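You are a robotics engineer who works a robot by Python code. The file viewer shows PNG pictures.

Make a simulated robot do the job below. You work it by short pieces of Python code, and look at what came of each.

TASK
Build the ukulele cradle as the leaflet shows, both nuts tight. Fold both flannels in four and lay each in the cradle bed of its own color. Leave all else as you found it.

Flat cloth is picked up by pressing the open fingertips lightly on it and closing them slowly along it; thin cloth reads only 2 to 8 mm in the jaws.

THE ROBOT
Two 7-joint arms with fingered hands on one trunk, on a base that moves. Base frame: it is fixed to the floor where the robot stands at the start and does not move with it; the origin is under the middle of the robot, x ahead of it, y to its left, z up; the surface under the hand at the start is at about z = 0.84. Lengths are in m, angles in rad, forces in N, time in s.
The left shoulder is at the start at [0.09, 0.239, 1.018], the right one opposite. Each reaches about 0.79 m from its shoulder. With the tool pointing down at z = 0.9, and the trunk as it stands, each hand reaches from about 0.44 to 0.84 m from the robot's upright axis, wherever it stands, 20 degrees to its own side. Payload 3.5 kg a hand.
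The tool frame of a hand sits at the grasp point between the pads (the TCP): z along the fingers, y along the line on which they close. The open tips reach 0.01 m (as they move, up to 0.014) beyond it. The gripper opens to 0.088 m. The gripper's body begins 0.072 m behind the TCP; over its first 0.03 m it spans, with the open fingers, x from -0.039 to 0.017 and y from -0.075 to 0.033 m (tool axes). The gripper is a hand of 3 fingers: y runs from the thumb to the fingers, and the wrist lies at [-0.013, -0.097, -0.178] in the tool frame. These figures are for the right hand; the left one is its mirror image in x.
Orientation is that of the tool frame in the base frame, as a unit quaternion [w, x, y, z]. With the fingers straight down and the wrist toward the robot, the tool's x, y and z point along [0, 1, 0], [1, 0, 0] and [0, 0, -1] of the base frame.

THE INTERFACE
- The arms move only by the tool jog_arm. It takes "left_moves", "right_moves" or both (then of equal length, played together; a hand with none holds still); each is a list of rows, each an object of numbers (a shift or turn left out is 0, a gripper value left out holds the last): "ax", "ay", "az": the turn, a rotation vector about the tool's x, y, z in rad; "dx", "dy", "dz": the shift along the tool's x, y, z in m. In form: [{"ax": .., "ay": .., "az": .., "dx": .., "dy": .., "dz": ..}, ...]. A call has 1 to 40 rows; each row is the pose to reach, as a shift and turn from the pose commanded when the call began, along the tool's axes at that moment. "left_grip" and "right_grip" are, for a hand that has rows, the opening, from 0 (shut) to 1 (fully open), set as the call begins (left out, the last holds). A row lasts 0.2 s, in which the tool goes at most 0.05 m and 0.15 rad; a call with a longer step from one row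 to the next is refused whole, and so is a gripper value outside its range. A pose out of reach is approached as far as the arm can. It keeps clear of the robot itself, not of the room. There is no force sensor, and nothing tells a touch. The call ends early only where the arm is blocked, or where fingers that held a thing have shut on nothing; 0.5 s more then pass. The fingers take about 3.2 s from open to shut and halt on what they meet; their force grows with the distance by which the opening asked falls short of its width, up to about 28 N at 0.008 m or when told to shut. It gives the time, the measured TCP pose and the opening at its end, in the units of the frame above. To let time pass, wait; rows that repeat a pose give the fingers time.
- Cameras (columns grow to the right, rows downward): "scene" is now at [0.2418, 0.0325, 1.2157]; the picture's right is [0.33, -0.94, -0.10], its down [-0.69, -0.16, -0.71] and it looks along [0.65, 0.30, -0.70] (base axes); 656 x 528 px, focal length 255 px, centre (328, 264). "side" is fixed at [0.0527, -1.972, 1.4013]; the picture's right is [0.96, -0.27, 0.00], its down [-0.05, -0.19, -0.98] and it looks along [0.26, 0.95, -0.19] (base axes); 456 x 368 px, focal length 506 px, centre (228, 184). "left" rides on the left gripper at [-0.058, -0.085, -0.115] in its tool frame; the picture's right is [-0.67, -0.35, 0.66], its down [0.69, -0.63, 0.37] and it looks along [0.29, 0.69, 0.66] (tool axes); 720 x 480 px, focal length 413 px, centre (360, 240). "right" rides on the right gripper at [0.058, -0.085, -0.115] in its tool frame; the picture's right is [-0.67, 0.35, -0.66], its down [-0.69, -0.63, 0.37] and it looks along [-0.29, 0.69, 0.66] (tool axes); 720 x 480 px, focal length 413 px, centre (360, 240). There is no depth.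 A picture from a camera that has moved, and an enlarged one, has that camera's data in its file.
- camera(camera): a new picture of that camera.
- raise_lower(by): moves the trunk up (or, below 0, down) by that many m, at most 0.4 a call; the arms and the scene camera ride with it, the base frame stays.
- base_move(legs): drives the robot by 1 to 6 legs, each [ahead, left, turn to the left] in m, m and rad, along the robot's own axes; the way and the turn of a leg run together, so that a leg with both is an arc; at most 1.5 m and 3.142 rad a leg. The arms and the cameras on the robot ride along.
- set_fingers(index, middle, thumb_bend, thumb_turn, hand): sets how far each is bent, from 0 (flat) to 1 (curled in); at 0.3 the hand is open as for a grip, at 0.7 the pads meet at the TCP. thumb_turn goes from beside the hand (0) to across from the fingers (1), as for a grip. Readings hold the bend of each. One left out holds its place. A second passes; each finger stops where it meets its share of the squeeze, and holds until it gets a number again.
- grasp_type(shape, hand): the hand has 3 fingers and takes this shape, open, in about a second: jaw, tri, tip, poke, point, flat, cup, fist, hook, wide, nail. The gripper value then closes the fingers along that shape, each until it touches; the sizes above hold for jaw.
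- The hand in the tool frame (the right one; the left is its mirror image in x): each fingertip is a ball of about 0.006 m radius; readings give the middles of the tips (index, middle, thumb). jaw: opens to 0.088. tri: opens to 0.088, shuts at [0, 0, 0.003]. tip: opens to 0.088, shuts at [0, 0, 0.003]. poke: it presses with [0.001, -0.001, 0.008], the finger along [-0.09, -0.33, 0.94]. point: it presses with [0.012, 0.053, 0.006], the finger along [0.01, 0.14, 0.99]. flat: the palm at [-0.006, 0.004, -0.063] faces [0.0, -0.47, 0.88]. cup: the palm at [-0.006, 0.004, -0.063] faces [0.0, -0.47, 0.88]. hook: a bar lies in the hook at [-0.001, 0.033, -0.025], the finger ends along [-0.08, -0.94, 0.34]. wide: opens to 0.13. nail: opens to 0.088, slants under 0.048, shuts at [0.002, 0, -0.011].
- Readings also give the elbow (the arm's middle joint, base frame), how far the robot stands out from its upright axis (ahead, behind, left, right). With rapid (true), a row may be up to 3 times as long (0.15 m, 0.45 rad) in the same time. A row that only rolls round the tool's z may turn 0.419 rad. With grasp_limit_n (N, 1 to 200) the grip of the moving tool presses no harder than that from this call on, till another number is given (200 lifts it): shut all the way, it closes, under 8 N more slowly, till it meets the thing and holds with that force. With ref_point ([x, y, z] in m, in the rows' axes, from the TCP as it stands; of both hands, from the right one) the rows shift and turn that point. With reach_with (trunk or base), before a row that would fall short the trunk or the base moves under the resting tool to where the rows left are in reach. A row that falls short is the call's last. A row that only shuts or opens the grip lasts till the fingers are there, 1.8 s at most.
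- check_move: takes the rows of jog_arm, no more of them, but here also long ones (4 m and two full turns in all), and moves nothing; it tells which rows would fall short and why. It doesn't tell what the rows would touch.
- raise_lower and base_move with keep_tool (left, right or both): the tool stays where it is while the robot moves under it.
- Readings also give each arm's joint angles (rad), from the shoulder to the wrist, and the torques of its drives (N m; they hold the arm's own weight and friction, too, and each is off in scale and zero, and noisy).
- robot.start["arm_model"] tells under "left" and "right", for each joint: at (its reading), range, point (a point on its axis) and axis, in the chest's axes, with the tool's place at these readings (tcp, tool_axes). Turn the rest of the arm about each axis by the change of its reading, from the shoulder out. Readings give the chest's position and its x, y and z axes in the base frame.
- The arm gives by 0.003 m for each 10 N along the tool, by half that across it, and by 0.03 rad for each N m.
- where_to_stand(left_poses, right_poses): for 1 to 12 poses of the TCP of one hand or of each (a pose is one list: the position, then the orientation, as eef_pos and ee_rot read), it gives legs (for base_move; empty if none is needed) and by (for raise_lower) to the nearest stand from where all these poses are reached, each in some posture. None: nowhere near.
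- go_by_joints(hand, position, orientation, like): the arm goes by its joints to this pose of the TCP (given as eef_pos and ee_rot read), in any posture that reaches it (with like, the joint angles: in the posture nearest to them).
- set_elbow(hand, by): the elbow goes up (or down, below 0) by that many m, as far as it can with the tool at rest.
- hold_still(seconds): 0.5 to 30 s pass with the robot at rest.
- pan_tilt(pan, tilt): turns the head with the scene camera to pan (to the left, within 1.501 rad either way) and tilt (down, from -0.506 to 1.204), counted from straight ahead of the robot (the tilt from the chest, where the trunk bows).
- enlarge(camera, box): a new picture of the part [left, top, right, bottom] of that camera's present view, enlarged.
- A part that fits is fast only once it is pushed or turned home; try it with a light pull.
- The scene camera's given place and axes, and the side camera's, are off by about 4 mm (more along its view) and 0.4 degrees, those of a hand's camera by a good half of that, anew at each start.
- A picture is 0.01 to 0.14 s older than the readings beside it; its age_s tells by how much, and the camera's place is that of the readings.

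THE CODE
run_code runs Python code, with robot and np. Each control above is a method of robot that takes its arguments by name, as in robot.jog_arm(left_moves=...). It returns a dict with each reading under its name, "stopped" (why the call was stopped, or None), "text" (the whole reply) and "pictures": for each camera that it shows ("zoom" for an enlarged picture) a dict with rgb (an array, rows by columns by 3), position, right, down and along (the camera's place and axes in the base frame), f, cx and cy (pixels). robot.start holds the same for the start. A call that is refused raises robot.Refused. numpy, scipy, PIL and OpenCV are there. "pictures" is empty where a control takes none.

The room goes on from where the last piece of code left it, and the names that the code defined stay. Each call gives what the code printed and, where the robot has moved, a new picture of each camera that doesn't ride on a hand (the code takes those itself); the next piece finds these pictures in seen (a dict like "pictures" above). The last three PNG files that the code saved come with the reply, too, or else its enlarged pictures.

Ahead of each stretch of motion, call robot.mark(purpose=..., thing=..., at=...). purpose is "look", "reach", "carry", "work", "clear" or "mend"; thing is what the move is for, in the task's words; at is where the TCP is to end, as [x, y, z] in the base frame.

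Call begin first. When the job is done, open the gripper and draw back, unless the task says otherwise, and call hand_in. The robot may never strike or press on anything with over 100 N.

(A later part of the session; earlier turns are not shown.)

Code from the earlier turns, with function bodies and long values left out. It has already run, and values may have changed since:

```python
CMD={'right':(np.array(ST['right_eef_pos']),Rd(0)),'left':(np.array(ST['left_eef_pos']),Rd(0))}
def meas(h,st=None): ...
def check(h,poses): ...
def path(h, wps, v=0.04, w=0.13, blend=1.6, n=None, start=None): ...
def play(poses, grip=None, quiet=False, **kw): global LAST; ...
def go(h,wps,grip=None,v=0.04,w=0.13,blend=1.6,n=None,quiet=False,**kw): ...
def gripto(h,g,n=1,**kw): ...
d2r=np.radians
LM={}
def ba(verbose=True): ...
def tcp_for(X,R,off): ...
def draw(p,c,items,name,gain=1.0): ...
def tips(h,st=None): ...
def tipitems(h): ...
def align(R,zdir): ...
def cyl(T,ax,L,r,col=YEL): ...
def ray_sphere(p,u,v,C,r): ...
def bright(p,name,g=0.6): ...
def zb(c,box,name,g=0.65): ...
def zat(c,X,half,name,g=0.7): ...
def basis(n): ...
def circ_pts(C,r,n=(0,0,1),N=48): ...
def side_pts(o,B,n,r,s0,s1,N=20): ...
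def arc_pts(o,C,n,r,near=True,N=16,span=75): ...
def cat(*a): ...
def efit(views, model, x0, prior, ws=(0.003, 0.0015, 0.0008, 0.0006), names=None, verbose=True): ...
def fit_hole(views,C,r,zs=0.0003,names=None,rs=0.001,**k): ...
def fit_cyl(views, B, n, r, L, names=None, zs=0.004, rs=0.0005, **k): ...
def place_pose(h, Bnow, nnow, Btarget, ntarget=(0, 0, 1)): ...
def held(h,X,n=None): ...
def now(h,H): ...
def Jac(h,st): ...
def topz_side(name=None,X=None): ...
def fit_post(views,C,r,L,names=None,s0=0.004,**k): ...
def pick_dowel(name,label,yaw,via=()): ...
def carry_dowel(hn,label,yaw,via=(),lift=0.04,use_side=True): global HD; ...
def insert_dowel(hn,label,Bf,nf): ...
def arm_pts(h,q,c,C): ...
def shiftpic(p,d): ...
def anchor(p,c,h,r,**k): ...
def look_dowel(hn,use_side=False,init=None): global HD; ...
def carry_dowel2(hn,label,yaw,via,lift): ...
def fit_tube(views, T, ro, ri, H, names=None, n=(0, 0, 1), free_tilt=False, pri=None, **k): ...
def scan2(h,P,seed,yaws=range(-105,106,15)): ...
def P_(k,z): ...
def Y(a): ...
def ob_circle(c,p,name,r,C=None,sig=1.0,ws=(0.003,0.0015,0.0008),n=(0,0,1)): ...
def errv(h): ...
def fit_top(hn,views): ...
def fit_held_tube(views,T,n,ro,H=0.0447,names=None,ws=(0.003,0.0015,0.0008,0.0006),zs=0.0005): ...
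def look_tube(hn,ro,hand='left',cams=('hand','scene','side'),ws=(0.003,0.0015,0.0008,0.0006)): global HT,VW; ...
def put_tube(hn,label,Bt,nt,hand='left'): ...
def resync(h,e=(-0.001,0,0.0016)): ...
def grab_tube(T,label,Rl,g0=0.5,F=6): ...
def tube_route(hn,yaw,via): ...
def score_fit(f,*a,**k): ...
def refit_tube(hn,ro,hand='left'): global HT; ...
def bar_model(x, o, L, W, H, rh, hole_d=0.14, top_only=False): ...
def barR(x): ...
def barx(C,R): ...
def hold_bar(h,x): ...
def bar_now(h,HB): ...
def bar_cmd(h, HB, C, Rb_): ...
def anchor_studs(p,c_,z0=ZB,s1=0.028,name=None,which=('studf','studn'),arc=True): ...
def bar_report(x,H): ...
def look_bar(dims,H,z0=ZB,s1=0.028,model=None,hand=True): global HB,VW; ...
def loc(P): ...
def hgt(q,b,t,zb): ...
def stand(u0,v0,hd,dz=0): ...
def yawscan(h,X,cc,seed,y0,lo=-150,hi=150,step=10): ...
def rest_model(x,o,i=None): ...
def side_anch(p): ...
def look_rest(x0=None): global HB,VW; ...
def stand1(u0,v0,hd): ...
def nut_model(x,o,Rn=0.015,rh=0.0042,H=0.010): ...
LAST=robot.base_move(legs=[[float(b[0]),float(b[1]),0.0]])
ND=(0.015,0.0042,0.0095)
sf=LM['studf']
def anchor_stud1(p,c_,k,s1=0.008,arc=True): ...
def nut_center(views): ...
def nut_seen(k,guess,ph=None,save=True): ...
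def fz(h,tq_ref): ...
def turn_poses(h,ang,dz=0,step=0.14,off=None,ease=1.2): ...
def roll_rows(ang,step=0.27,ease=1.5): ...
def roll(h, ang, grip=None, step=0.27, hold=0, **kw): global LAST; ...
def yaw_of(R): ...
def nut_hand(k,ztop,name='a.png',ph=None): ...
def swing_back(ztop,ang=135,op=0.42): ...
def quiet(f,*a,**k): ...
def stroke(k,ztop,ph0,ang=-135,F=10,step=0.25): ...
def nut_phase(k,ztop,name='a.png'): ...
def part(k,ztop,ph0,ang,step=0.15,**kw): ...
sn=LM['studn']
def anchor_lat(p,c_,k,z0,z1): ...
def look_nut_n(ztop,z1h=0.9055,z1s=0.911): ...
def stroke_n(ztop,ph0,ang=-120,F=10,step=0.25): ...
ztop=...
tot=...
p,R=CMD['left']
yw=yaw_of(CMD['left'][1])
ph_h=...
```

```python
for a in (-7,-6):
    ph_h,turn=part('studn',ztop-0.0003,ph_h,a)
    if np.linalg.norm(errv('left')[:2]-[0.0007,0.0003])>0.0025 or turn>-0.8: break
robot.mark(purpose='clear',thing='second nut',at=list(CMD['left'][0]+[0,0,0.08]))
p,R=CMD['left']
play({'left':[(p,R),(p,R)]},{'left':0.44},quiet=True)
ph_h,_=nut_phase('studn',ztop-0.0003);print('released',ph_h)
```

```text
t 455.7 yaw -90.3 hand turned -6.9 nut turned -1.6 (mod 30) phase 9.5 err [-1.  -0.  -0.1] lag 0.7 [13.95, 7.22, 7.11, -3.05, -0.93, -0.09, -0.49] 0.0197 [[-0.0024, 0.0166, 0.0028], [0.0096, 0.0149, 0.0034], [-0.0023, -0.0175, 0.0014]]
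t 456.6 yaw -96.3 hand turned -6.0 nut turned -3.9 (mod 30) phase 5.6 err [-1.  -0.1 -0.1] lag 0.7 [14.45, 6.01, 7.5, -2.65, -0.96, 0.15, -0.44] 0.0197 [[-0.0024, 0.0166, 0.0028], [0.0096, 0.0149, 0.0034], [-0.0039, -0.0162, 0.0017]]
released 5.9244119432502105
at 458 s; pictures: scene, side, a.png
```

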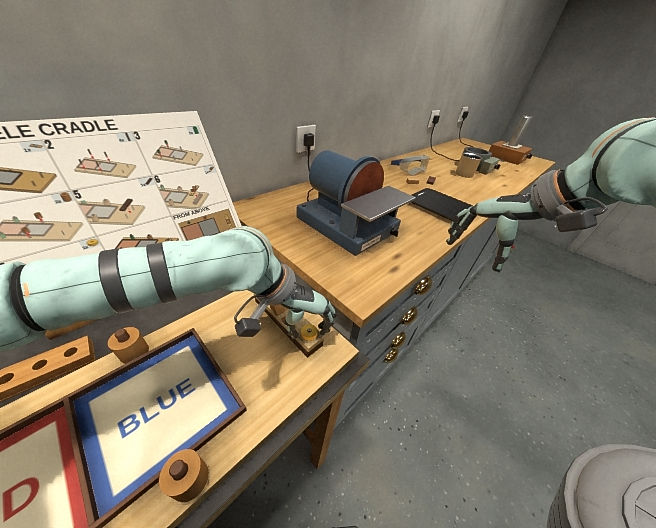

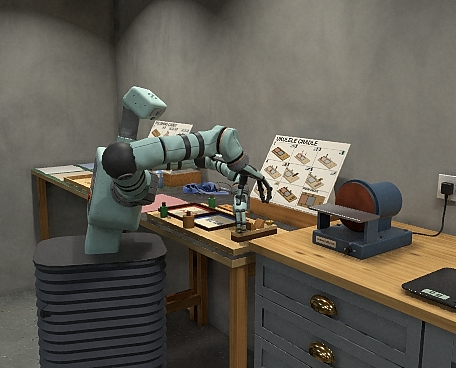

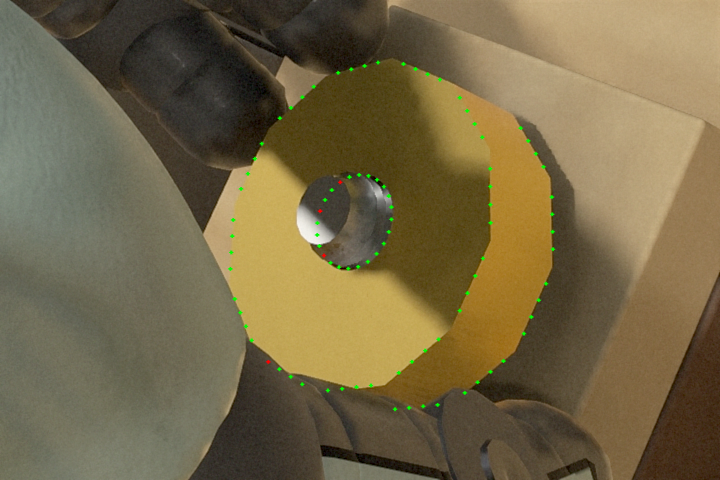

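```python
robot.mark(purpose='work',thing='second nut',at=list(CMD['left'][0]))
yw=yaw_of(CMD['left'][1]);roll('left',d2r(-65-yw),step=0.25)
gripto('left',0,grasp_limit_n=23,quiet=True)
tot=0
for a in (-26,-8,-8,-8,-8):
    ph_h,turn=part('studn',ztop-0.0003,ph_h,a);tot+=turn
    if np.linalg.norm(errv('left')[:2]-[0.0007,0.0003])>0.003 or (turn>-0.7 and a>-20): break
print(tot)
```

```text
t 462.1 yaw -90.7 hand turned -25.6 nut turned -2.8 (mod 30) phase 3.2 err [-0.1 -0.2 -0. ] lag 0.3 [13.65, 5.34, 5.91, -1.38, -0.37, 0.14, -0.22] 0.0187 [[-0.0017, 0.0168, 0.0036], [0.01, 0.015, 0.0014], [-0.0049, -0.016, 0.0021]]
t 463.1 yaw -98.4 hand turned -7.7 nut turned 3.2 (mod 30) phase 6.4 err [-1.   0.2 -0.1] lag 0.6 [13.57, 5.14, 5.82, -2.05, -0.81, -0.05, -0.44] 0.019 [[-0.0017, 0.0168, 0.0036], [0.01, 0.015, 0.0014], [-0.0049, -0.016, 0.0021]]
0.4834056398208837
at 463 s; pictures: scene, side, a.png
```

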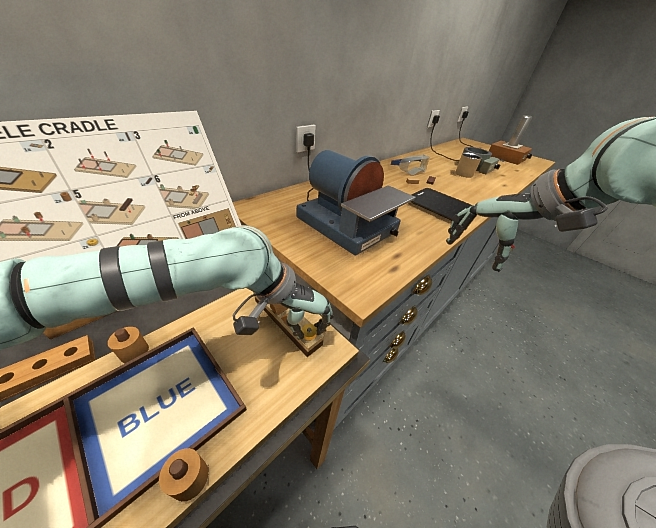

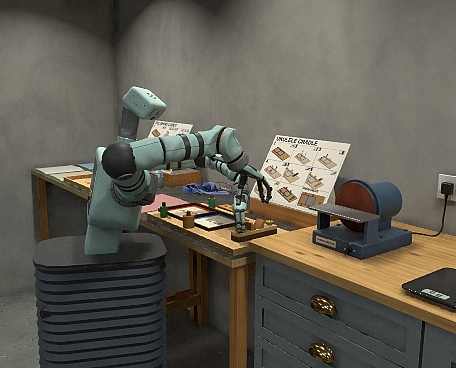

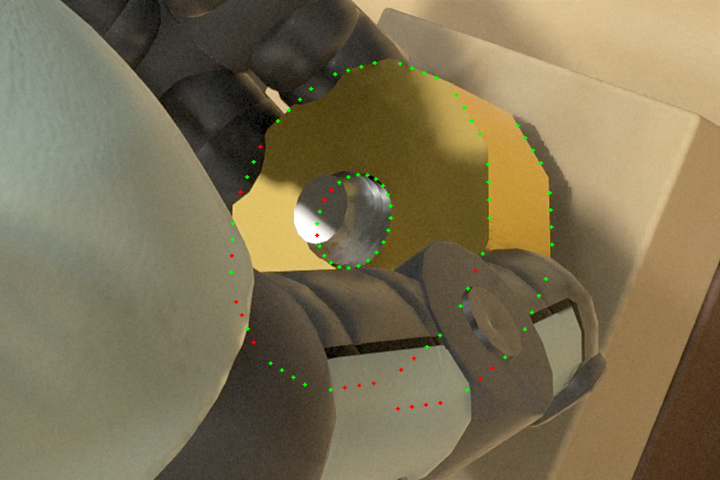

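```python
ph_h,turn=part('studn',ztop-0.0003,ph_h,-9)
robot.mark(purpose='clear',thing='second nut',at=list(CMD['left'][0]+[0,0,0.06]))
p,R=CMD['left']
play({'left':[(p,R),(p,R)]},{'left':0.44},quiet=True)
ph_h,_=nut_phase('studn',ztop-0.0003);print('released',ph_h)
x=nut_seen('studn',np.r_[sn[:2],ztop-0.0003],d2r(ph_h));x=nut_seen('studf',np.r_[sf[:2],ztop-0.0003],d2r(25))
```

```text
t 464.1 yaw -107.2 hand turned -8.9 nut turned -5.0 (mod 30) phase 1.4 err [-0.8  0.1 -0.1] lag 0.8 [13.47, 5.23, 6.08, -2.27, -0.92, 0.01, -0.57] 0.019 [[-0.0017, 0.0168, 0.0036], [0.0101, 0.0146, 0.0028], [-0.0055, -0.016, 0.0009]]
released 2.0341610113868427
fit ['scene 81/92', 'side 43/92']
nut [-0.1168 -0.1214 -4.5514] phase 2.3998323788934024 tilt [-0.0187 -0.0086]
fit ['scene 33/92', 'side 85/92']
nut [-0.2694 -0.717  -3.4426] phase 28.41360716516402 tilt [0.0081 0.0033]
at 466 s; pictures: scene, side, a.png, b.png, c.png
```

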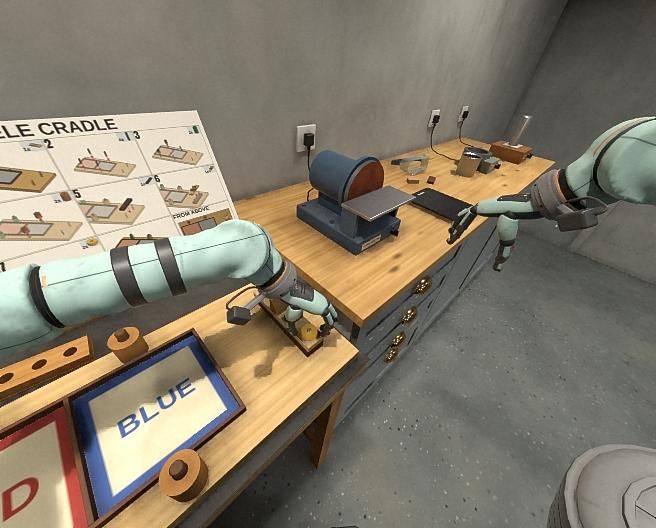

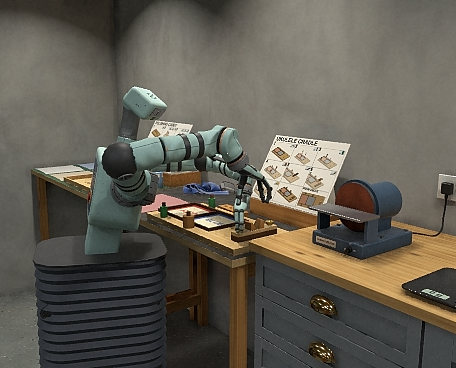

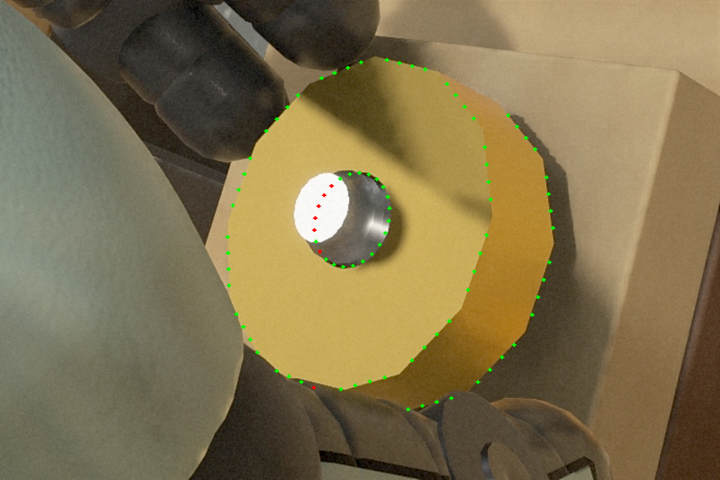

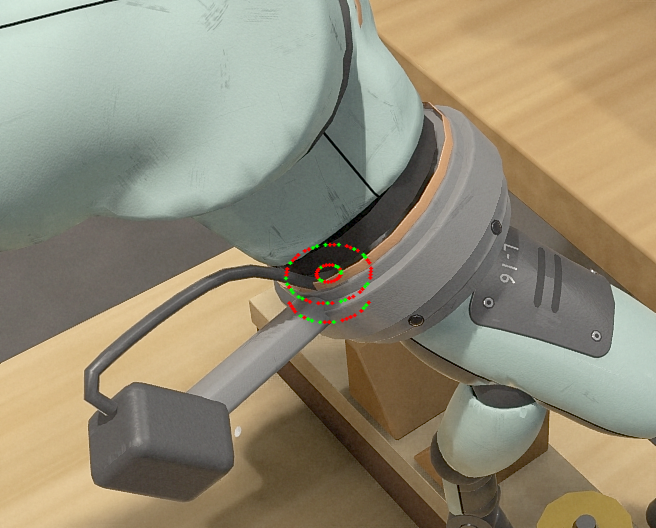

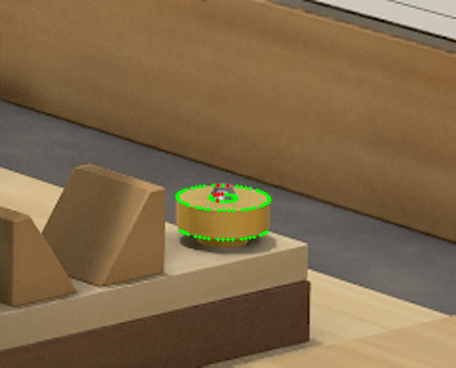

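```python
p,R=CMD['left'];zt=0.9125
t=np.r_[sf[:2]+[-0.0004,0],zt-0.0015];Rl=Y(-15.3)
robot.mark(purpose='reach',thing='first nut',at=list(t))
go('left',[(p+[0,0,0.035],None,0.018),(t+[0,0,0.035],Rl,0.03),(t+[0,0,0.015],Rl,0.012)],w=0.145,grip=0.42)
t=np.r_[sf[:2],zt-0.0012]-errv('left')
go('left',[(t,Rl,0.008)])
ph_h,_=nut_phase('studf',zt);print('phase',ph_h,'base lag',yaw_of(meas('left')[1])-yaw_of(CMD['left'][1]));e0=errv('left');ph_start=ph_h
robot.mark(purpose='work',thing='first nut',at=list(t))
gripto('left',0,grasp_limit_n=22,quiet=True)
for a in (-26,-9,-9):
    ph_h,turn=part('studf',zt,ph_h,a)
    if np.linalg.norm((errv('left')-e0)[:2])>0.003: break
```

```text
left t=469.2 p [ 0.6731 -0.3055  0.926 ] err mm [1.2 0.5 0. ] rot [0.002 0.001 0.   ] w 0.0377 q [2.183, 0.431, -1.859, 1.45, 1.656, -1.023, 1.663]
left t=470.4 p [ 0.6715 -0.3061  0.9114] err mm [0.4 0.5 0.1] rot [0.002 0.001 0.   ] w 0.0377 q [2.162, 0.417, -1.871, 1.454, 1.616, -1.011, 1.693]
phase 0.6299168746529404 base lag 0.025116606847179312
t 473.3 yaw -40.8 hand turned -25.5 nut turned -1.6 (mod 30) phase 29.1 err [0.9 0.5 0.3] lag 0.5 [14.5, 4.34, 6.2, -2.91, -0.5, 0.47, -0.14] 0.0197 [[-0.0056, 0.0168, 0.0035], [0.0086, 0.0155, 0.0032], [-0.0055, -0.0161, 0.0019]]
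t 474.3 yaw -49.8 hand turned -8.9 nut turned -7.1 (mod 30) phase 21.9 err [0.4 0.1 0.3] lag 0.5 [14.73, 5.0, 6.31, -3.32, -0.56, 0.4, -0.3] 0.0194 [[-0.0056, 0.0168, 0.0035], [0.0106, 0.0148, 0.0029], [-0.0055, -0.0161, 0.0019]]
t 475.3 yaw -58.8 hand turned -9.0 nut turned -7.6 (mod 30) phase 14.3 err [-0.6 -0.2  0.3] lag 0.5 [14.47, 6.77, 5.73, -2.73, -0.82, 0.12, -0.44] 0.0194 [[-0.0056, 0.0168, 0.0035], [0.0101, 0.0165, 0.0025], [-0.005, -0.0161, 0.0024]]
at 475 s; pictures: scene, side, a.png
```

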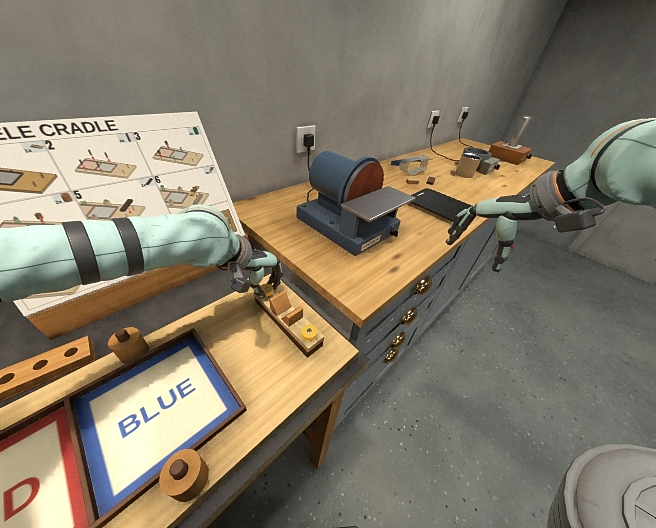

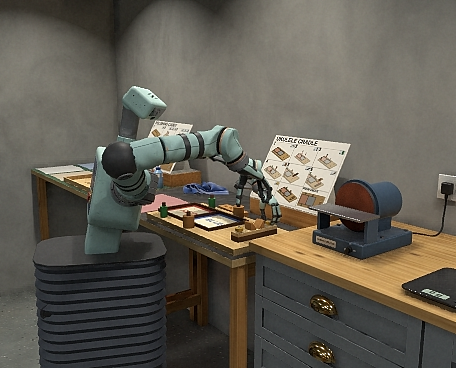

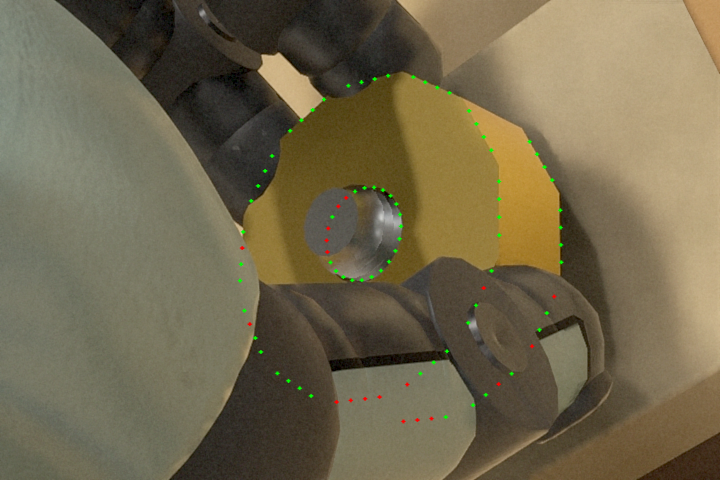

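```python
import inspect
robot.mark(purpose='work',thing='far nut',at=[0.671,-0.3066,0.9113])
for i in range(3):
    ph_h,turn=part('studf',zt,ph_h,-9)
    e=errv('left')-e0
    if turn>-3.5 or np.linalg.norm(e[:2])>0.003 or LAST['left_joint torques'][6]<-0.58: break
```

```text
t 476.3 yaw -67.3 hand turned -8.5 nut turned -5.3 (mod 30) phase 9.0 err [-0.6 -0.2  0.4] lag 1.0 [15.63, 6.08, 6.03, -2.5, -0.73, 0.26, -0.46] 0.0197 [[-0.0047, 0.0165, 0.0029], [0.0101, 0.0165, 0.0025], [-0.005, -0.0161, 0.0024]]
t 477.4 yaw -77.0 hand turned -9.8 nut turned -3.1 (mod 30) phase 5.9 err [-4.5 -0.9  0.3] lag 0.3 [16.8, 10.58, 6.4, -6.01, -1.98, 0.59, -0.48] 0.0192 [[-0.0058, 0.011, 0.0019], [0.0076, 0.0175, 0.003], [-0.0021, -0.0151, 0.0012]]
at 477 s; pictures: scene, side, a.png
```

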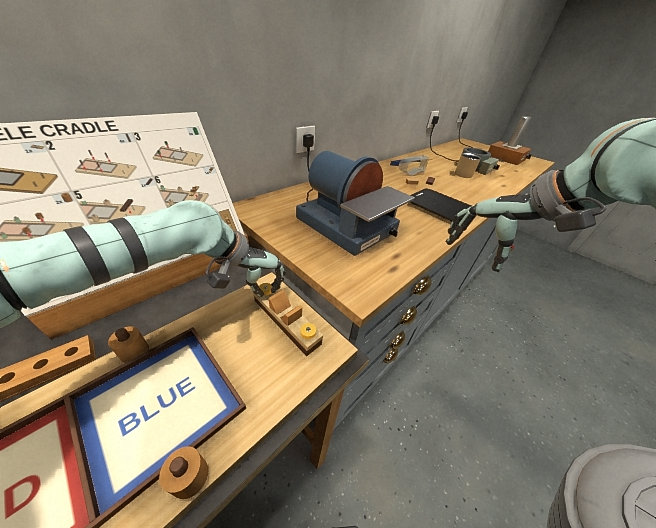

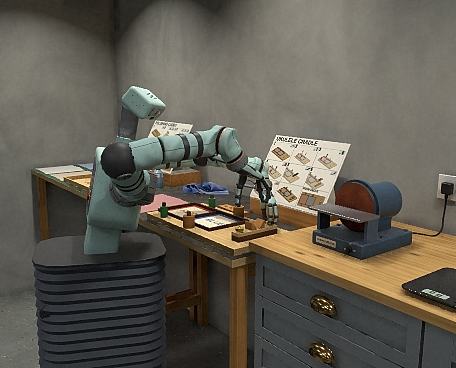

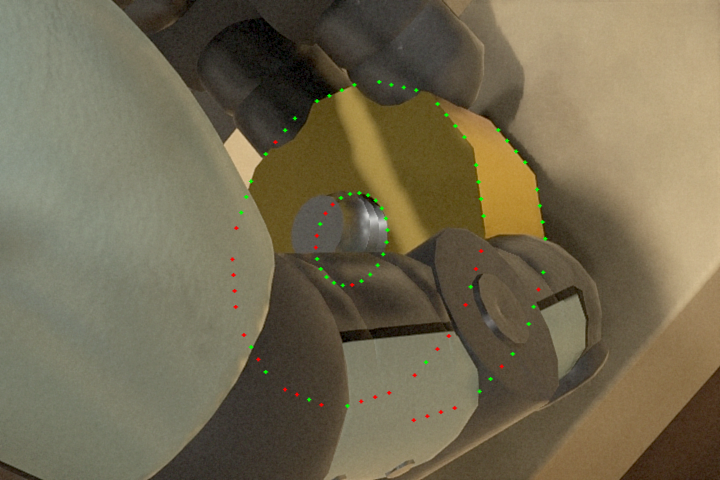

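```python
robot.mark(purpose='clear',thing='far nut',at=[0.671,-0.3066,0.9113])
gripto('left',0.44)
print(nut_phase('studf',zt), yaw_of(meas('left')[1]), errv('left'), LAST['left_fingertips'], LAST['left_joint torques'])
```

```text
left t=478.7 p [ 0.6717 -0.306   0.9112] err mm [ 0.6  0.6 -0.1] rot [-0.002 -0.002  0.001] w 0.0394 q [1.791, 0.508, -1.405, 1.215, 2.152, -1.002, -0.103]
(np.float64(6.297195047937435), [(np.float64(24.4), np.float64(6.3)), (np.float64(24.4), np.float64(6.2)), (np.float64(24.4), np.float64(6.3)), (np.float64(24.3), np.float64(6.4))]) -77.25646692137431 [ 0.0006  0.0006 -0.0001] [[-0.0054, 0.0267, 0.0034], [0.0094, 0.0246, 0.0033], [-0.0001, -0.0273, 0.0009]] [15.04, 4.84, 5.87, -1.06, 0.13, 0.33, -0.02]
at 479 s; pictures: scene, side, a.png
```

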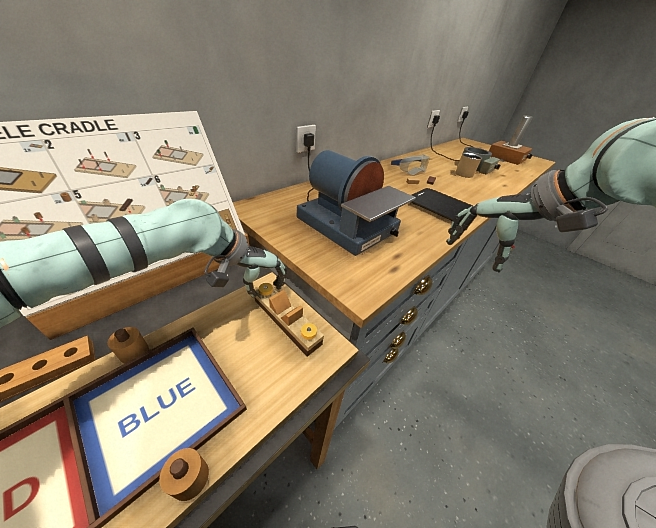

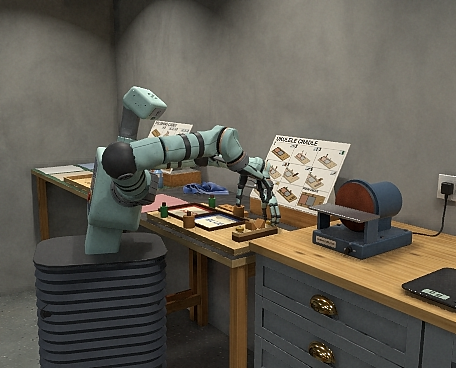

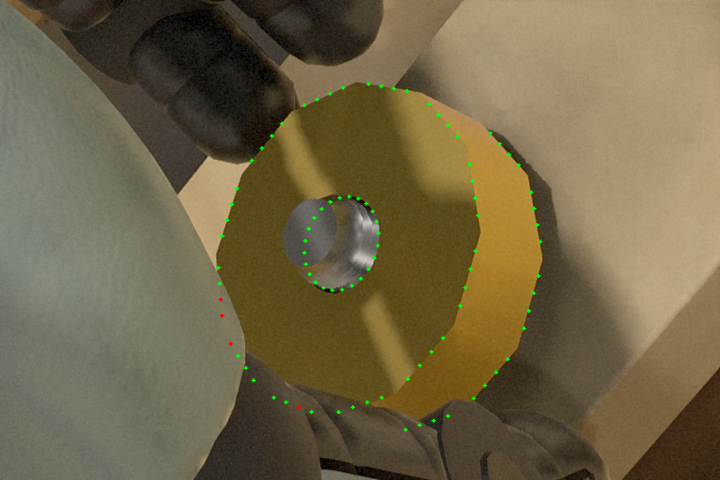

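```python
robot.mark(purpose='work',thing='far nut',at=[0.671,-0.3066,0.9113])
ya=yaw_of(CMD['left'][1]);print(ya)
roll('left',d2r(-35.5-ya),step=0.3)
gripto('left',0.0,n=1,grasp_limit_n=23)
print(LAST['left_fingertips'],errv('left'))
ph_h,_=nut_phase('studf',zt);print(ph_h)
ph_h,turn=part('studf',zt,ph_h,-24)
```

```text
-77.3
left t=482.4 p [ 0.671  -0.3073  0.9112] err mm [-0.1 -0.7 -0.1] rot [ 0.002 -0.004  0.002] w 0.0221 q [2.089, 0.501, -1.812, 1.463, 1.618, -0.806, 1.196]
[[-0.0063, 0.017, 0.0033], [0.0101, 0.0189, 0.0033], [0.0005, -0.0156, 0.002]] [-0.0001 -0.0007 -0.0001]
6.465320168700581
t 483.8 yaw -59.1 hand turned -23.8 nut turned -1.3 (mod 30) phase 5.2 err [ 0.2  0.4 -0.2] lag 0.4 [15.06, 4.39, 5.74, -1.77, -0.12, 0.27, -0.13] 0.0199 [[-0.006, 0.0159, 0.0031], [0.01, 0.0173, 0.0029], [-0.0052, -0.014, 0.0023]]
at 484 s; pictures: scene, side, a.png
```

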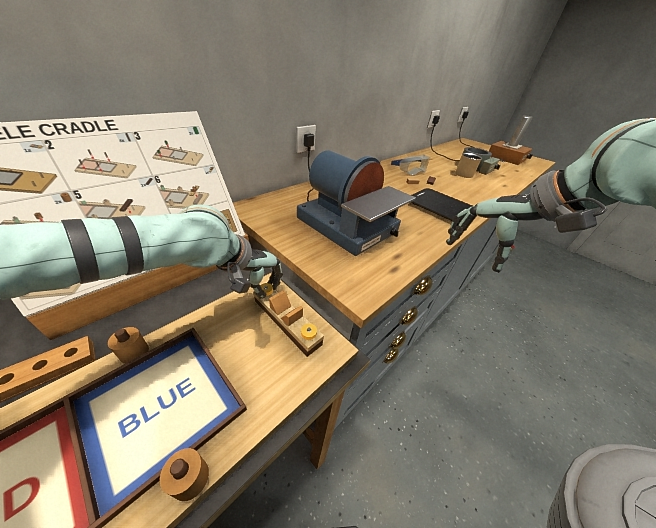

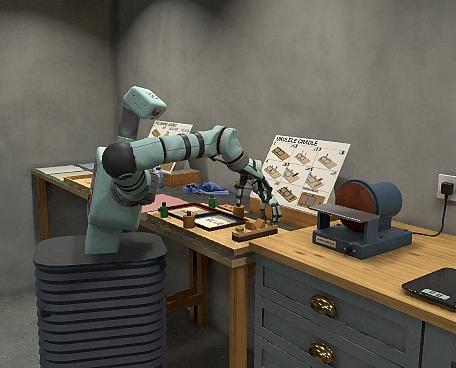

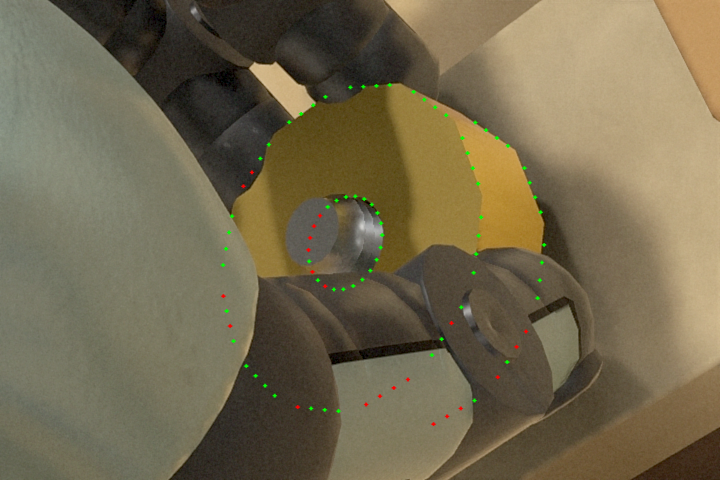

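```python
for i in range(4):
    ph_h,turn=part('studf',zt,ph_h,-9)
    e=errv('left')-e0
    if (turn>-3 and i>0) or np.linalg.norm(e[:2])>0.003 or LAST['left_joint torques'][6]<-0.58: break
```

```text
t 484.9 yaw -68.6 hand turned -9.4 nut turned -8.4 (mod 30) phase 26.8 err [-5.1 -1.7 -0.3] lag -0.1 [16.14, 9.48, 6.64, -6.03, -1.62, 0.47, -0.32] 0.0187 [[-0.0063, 0.0098, 0.0016], [0.0086, 0.0184, 0.0029], [-0.0015, -0.0128, 0.0019]]
at 485 s; pictures: scene, side, a.png
```

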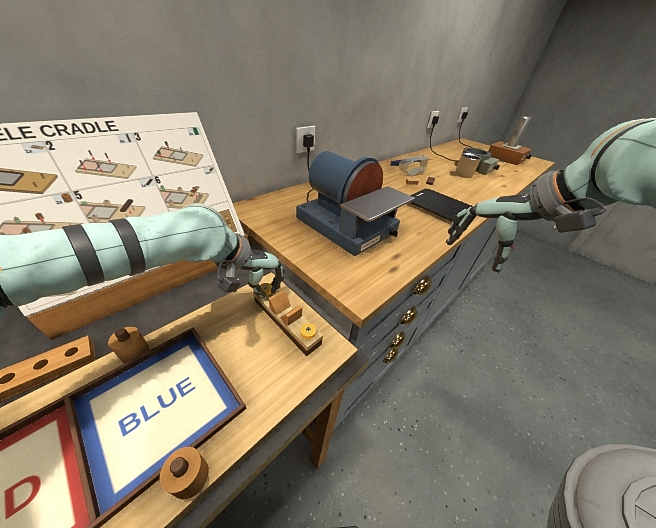

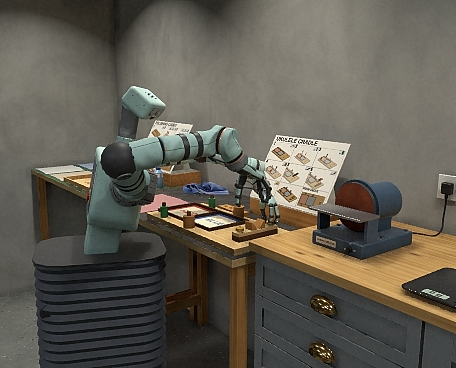

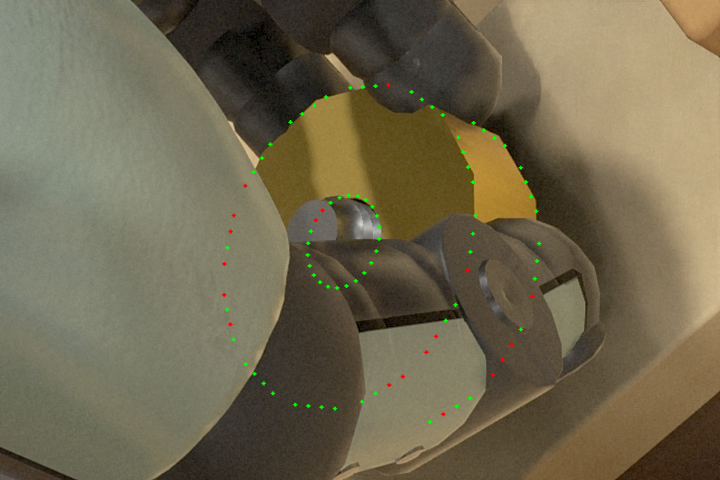

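```python
gripto('left',0.43)
ph_h,dbg=nut_phase('studf',zt)
print(ph_h,dbg, yaw_of(meas('left')[1]), errv('left'), LAST['left_fingertips'], LAST['left_joint torques'])
zat('side',LM['studf']*0.5+LM['studn']*0.5,38,'b.png');None
```

```text
left t=486.3 p [ 0.6709 -0.3067  0.9116] err mm [-0.2 -0.1  0.3] rot [-0.002  0.002 -0.003] w 0.0389 q [1.841, 0.534, -1.492, 1.293, 2.037, -0.894, 0.126]
6.5993717479870835 [(np.float64(22.9), np.float64(6.6)), (np.float64(22.9), np.float64(6.6)), (np.float64(22.9), np.float64(6.5)), (np.float64(22.9), np.float64(6.5))] -68.68317029871359 [-0.0002 -0.0001  0.0003] [[-0.0049, 0.0259, 0.0037], [0.0095, 0.0249, 0.0032], [-0.0008, -0.0253, 0.0018]] [14.67, 4.48, 5.9, -1.43, 0.1, 0.35, -0.06]
at 486 s; pictures: scene, side, a.png, b.png
```

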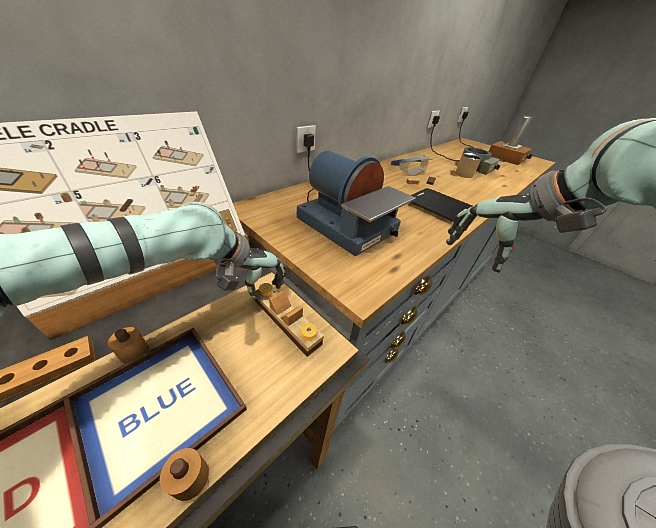

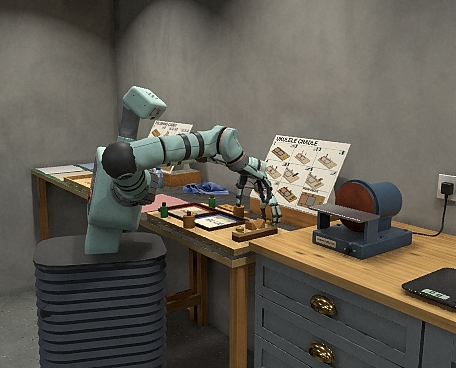

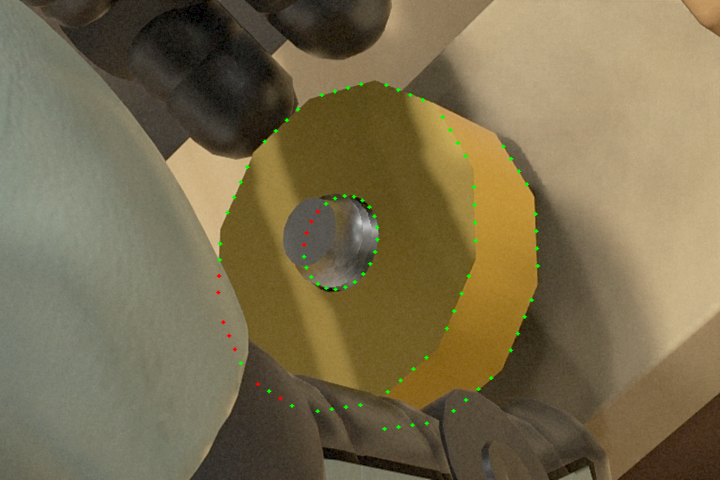

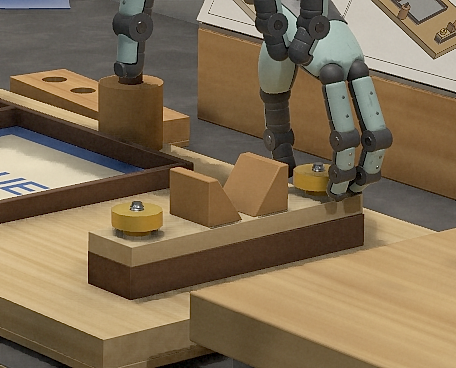

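```python
zat('side',np.r_[LM['studn'][:2],0.905],14,'b.png');zat('side',np.r_[LM['studf'][:2],0.905],14,'c.png');zat('scene',np.r_[LM['studn'][:2],0.905],54.6,'a.png');print(ND)
```

```text
(0.015, 0.0042, 0.0095)
at 486 s; pictures: b.png, c.png, a.png
```

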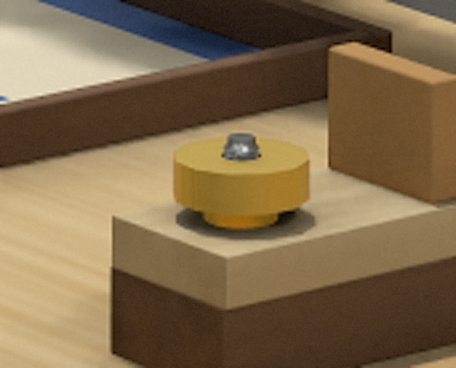

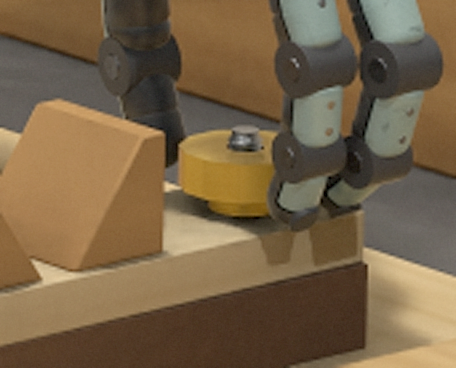

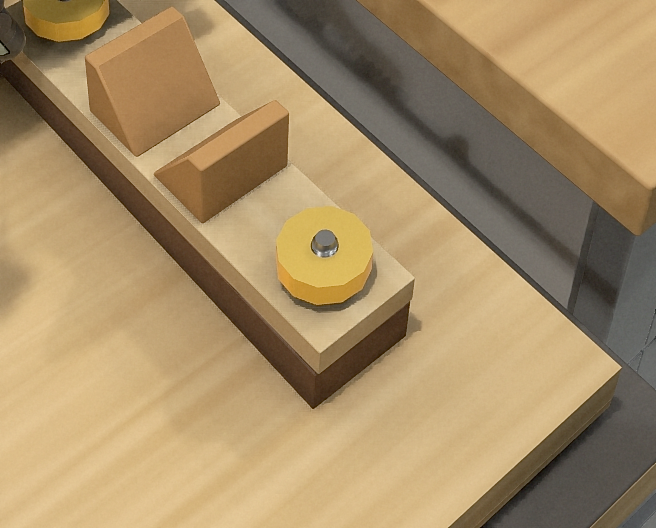

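```python
x=nut_seen('studn',[*LM['studn'][:2],0.9125])
pn=np.r_[LM['studn'][:2]+(CMD['left'][0][:2]-LM['studf'][:2]),0.9113];print(pn,LM['studn'],LM['studf'])
p0=CMD['left'][0]
wp=[(p0+[0,0,0.045],None,0.03),(pn+[0,0,0.045],Y(-39)),(pn+[0,0,0.02],None,0.02)]
print(check('left',path('left',wp+[(pn,None),(pn,Y(-90))])))
```

```text
fit ['scene 85/92', 'side 87/92']
nut [ 1.7935  0.2182 -3.8253] phase 7.366753921333141 tilt [ 0.005  -0.0067]
[ 0.5411 -0.3576  0.9113] [ 0.5423 -0.3571  0.9167] [ 0.6723 -0.306   0.9167]
every row is in reach
left fingertips at the last pose, as now bent (base frame): [[0.537, -0.383, 0.907], [0.551, -0.382, 0.908], [0.541, -0.331, 0.909]]
at 486 s; pictures: scene, side, b.png, c.png
```

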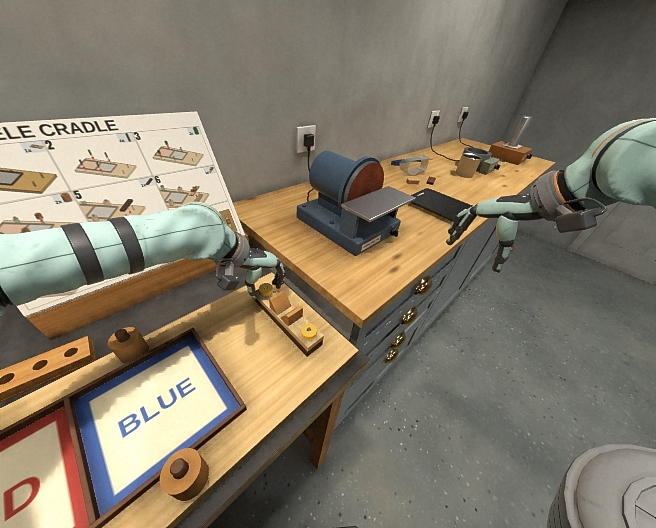

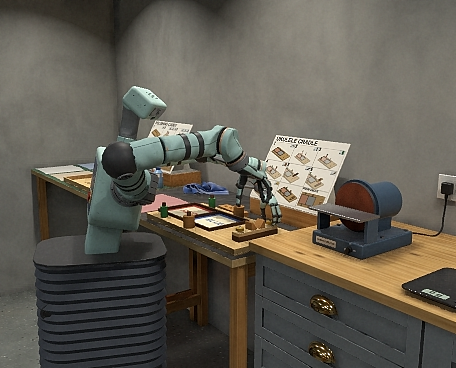

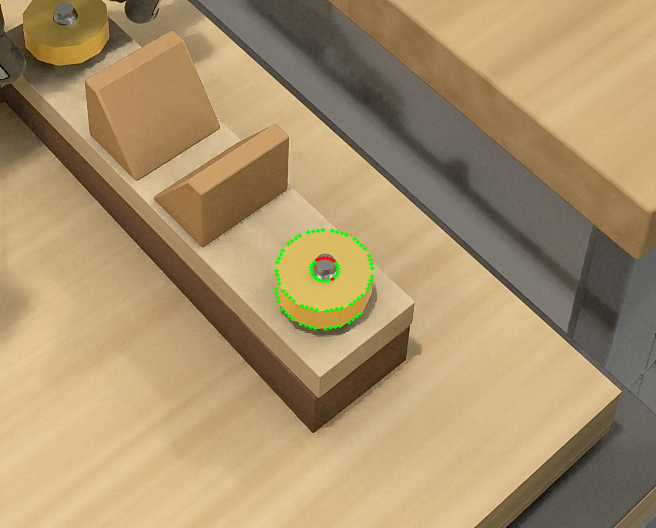

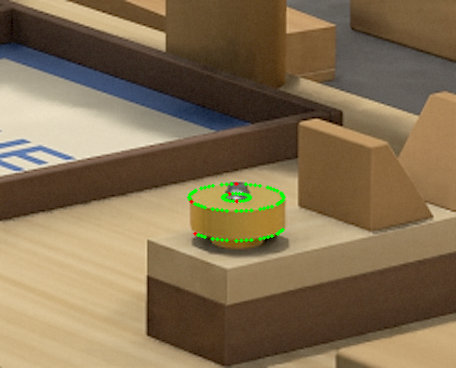

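```python
robot.mark(purpose='reach',thing='near nut',at=pn.tolist())
wp=[(p0+[0,0,0.045],None,0.03),(pn+[0,0,0.045],Y(-34)),(pn+[0,0,0.022],None,0.02)]
go('left',wp,grip=0.46)
ph_n,dbg=nut_phase('studn',zt);print(ph_n,dbg)
La=zat('left',np.r_[LM['studn'][:2],zt],85,'b.png')
x=efit([(La,'left')],lambda x,o,i:nut_model(x,o,*ND),[*LM['studn'][:2],zt,d2r(ph_n),0,0],[.002,.002,1e-4,.1,1e-4,1e-4],ws=(0.003,0.0015,0.0006),names=['b.png']);print(x[:3]-pn)
```

```text
left t=488.4 p [ 0.5409 -0.3574  0.9328] err mm [-0.2  0.2 -0.5] rot [-0.002 -0.001  0.001] w 0.0401 q [2.346, 0.401, -1.834, 1.808, 1.517, -0.923, 1.801]
2.474975443496968 [(np.float64(24.2), np.float64(2.5)), (np.float64(24.2), np.float64(2.5)), (np.float64(24.1), np.float64(2.8)), (np.float64(23.6), np.float64(29.3))]
fit ['left 79/92']
[0.0034 0.0002 0.0012]
at 488 s; pictures: scene, side, a.png, b.png
```

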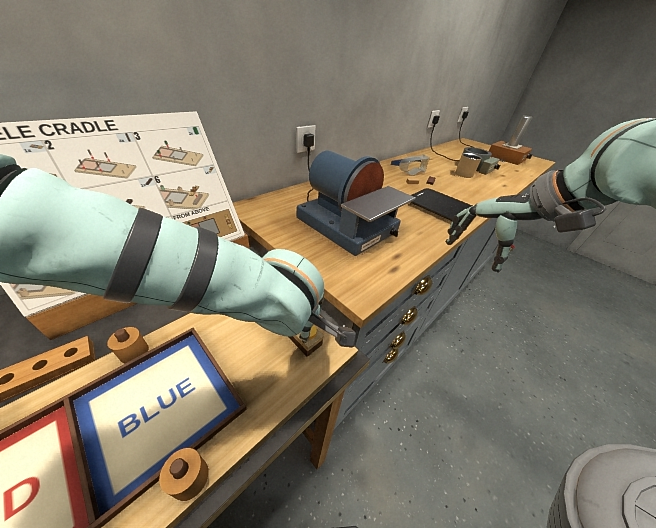

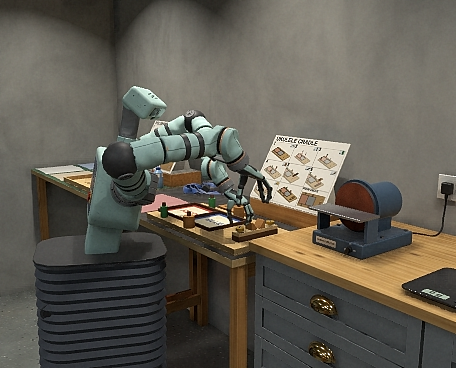

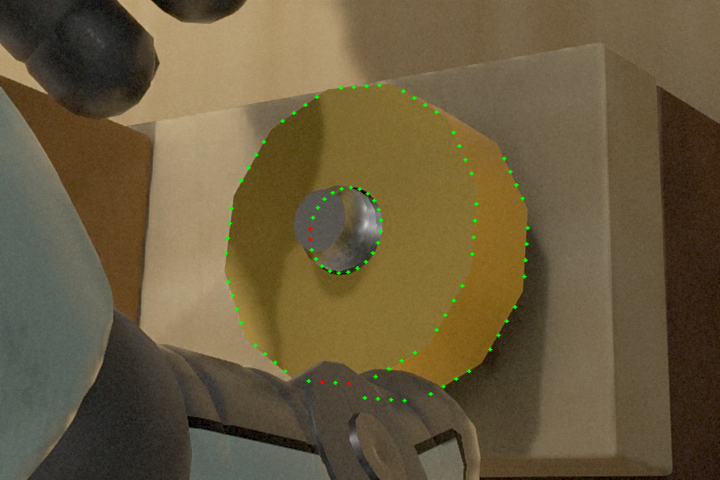

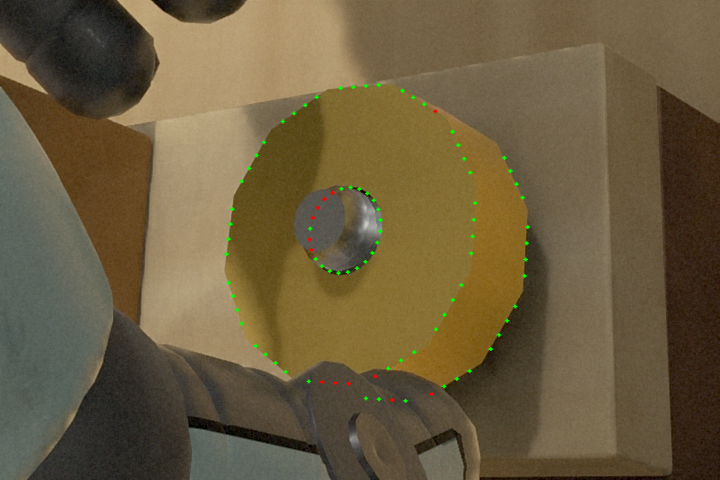

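```python
LM['studn'][:2]=x[:2]
pn=np.r_[x[:2]+[-0.0003,0],0.9113]
go('left',[(pn+[0,0,0.012],Y(-38.5),0.015),(pn,None,0.012)])
e0=errv('left')
robot.mark(purpose='work',thing='near nut',at=pn.tolist())
gripto('left',0.0,n=1,grasp_limit_n=22)
print(LAST['left_fingertips'],errv('left'))
ph_h,turn=part('studn',zt,ph_n,-24)
for i in range(3):
    e=errv('left')-e0
    if (turn>-3 and i>1) or np.linalg.norm(e[:2])>0.003 or LAST['left_joint torques'][6]<-0.6: break
    ph_h,turn=part('studn',zt,ph_h,-9)
```

```text
left t=489.4 p [ 0.5443 -0.3574  0.9113] err mm [ 0.2 -0.   0. ] rot [ 0.004 -0.    -0.001] w 0.0401 q [2.293, 0.393, -1.857, 1.794, 1.44, -0.853, 1.726]
left t=491.1 p [ 0.5445 -0.3579  0.9113] err mm [ 0.4 -0.5  0. ] rot [0.004 0.002 0.002] w 0.0204 q [2.293, 0.393, -1.857, 1.794, 1.44, -0.853, 1.73]
[[-0.0068, 0.0155, 0.0033], [0.01, 0.0153, 0.0034], [-0.0011, -0.0189, 0.002]] [ 0.0004 -0.0005  0.    ]
t 492.5 yaw -62.0 hand turned -23.6 nut turned -1.9 (mod 30) phase 0.6 err [ 2.3  0.6 -0.2] lag 0.5 [12.1, 3.39, 6.73, -0.3, 0.13, 1.07, 0.0] 0.018 [[-0.0063, 0.0156, 0.0042], [0.0097, 0.0122, 0.0013], [-0.0029, -0.018, 0.0028]]
t 493.6 yaw -70.8 hand turned -8.8 nut turned 1.7 (mod 30) phase 2.3 err [ 3.3  0.9 -0.2] lag 0.7 [11.89, 1.52, 6.62, 0.96, 0.57, 1.0, -0.06] 0.0175 [[-0.0058, 0.0165, 0.0046], [0.0092, 0.0109, 0.0025], [-0.0023, -0.0162, 0.0022]]
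at 494 s; pictures: scene, side, a.png
```

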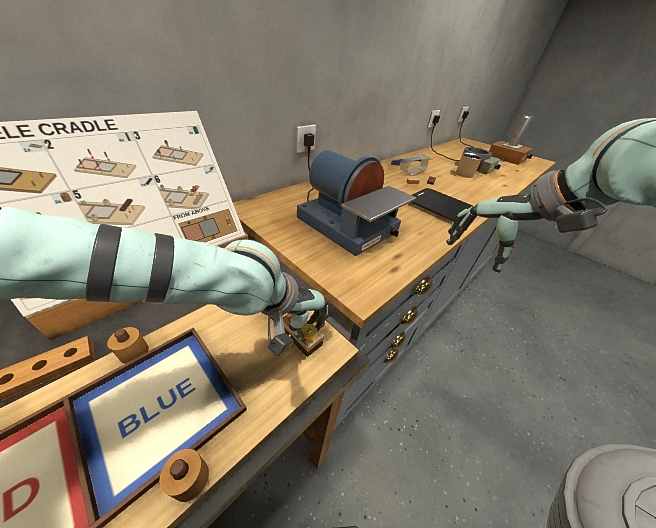

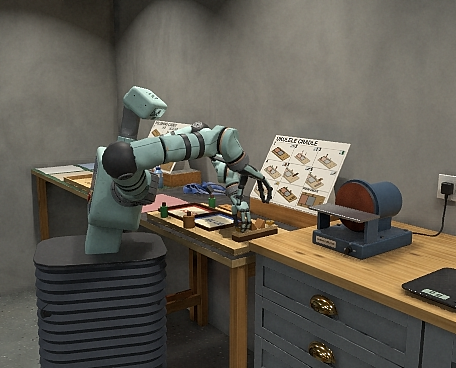

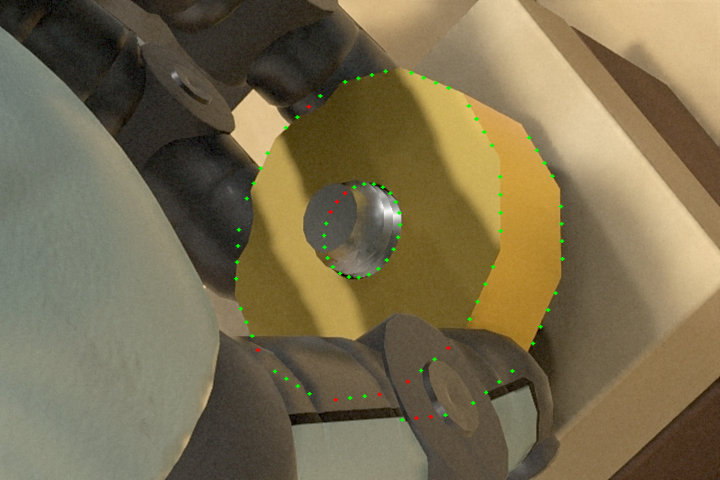

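```python
robot.mark(purpose='clear',thing='near nut',at=(pn+[0,0,0.06]).tolist())
gripto('left',0.46)
print(nut_phase('studn',zt))
go('left',[(pn+[0,0,0.06],None,0.03)])
print(LAST['text'])
```

```text
left t=494.9 p [ 0.5441 -0.3574  0.9114] err mm [-0.  -0.   0.1] rot [ 0.001 -0.006  0.002] w 0.0413 q [2.126, 0.499, -1.756, 1.716, 1.73, -0.6, 0.663]
(np.float64(2.6304257739441503), [(np.float64(28.6), np.float64(2.6)), (np.float64(28.5), np.float64(2.3)), (np.float64(28.4), np.float64(2.7)), (np.float64(28.3), np.float64(2.4))])
left t=496.2 p [ 0.544  -0.3575  0.9716] err mm [-0.1 -0.1  0.3] rot [ 0.001 -0.006  0.002] w 0.0413 q [2.211, 0.557, -1.681, 1.707, 1.95, -0.707, 0.565]
time_s: 496.2
left_eef_pos: [0.544, -0.3575, 0.9716]
left_ee_rot: [0.0, 0.987, 0.162, 0.003]
left_grip_width: 0.0413
left_shape: jaw
left_bend: [0.52, 0.51, 0.51, 1.0]
left_fingertips: [[-0.0053, 0.0265, 0.0031], [0.0095, 0.0272, 0.0029], [-0.0001, -0.027, 0.0016]]
left_joint angles: [2.211, 0.557, -1.681, 1.707, 1.95, -0.707, 0.565]
left_joint torques: [12.15, 4.47, 5.49, -2.6, -0.04, 0.34, 0.02]
left_elbow: [0.468, 0.01, 1.236]
right_eef_pos: [0.4993, -0.6266, 1.0714]
right_ee_rot: [0.0, 0.641, 0.768, -0.001]
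right_grip_width: 0.0785
right_shape: jaw
right_bend: [0.36, 0.36, 0.36, 0.98]
right_fingertips: [[0.0038, 0.0401, 0.0049], [-0.0087, 0.0433, 0.004], [0.0001, -0.0438, 0.003]]
right_joint angles: [1.504, 2.278, -1.059, 2.154, 2.309, -1.178, 0.485]
right_joint torques: [2.68, 2.99, 4.19, -1.3, 0.07, 0.14, -0.06]
right_elbow: [0.125, -0.719, 1.218]
left joints allow a turn about the tool's z of: [1.571, -1.047]
trunk travel left (down, up): [-0.171, 0.283]
robot x, y, heading: [0.0971, -0.2181, 0.002]
stands out: [0.48, 0.26, 0.3, 0.58]
chest position: [0.1359, -0.2184, 1.0896]
chest axes: [[0.9767, 0.0021, -0.2145], [-0.0018, 1.0, 0.0016], [0.2145, -0.0012, 0.9767]]
head pan, tilt: [-0.4, 0.499]
at 496 s; pictures: scene, side, a.png
```

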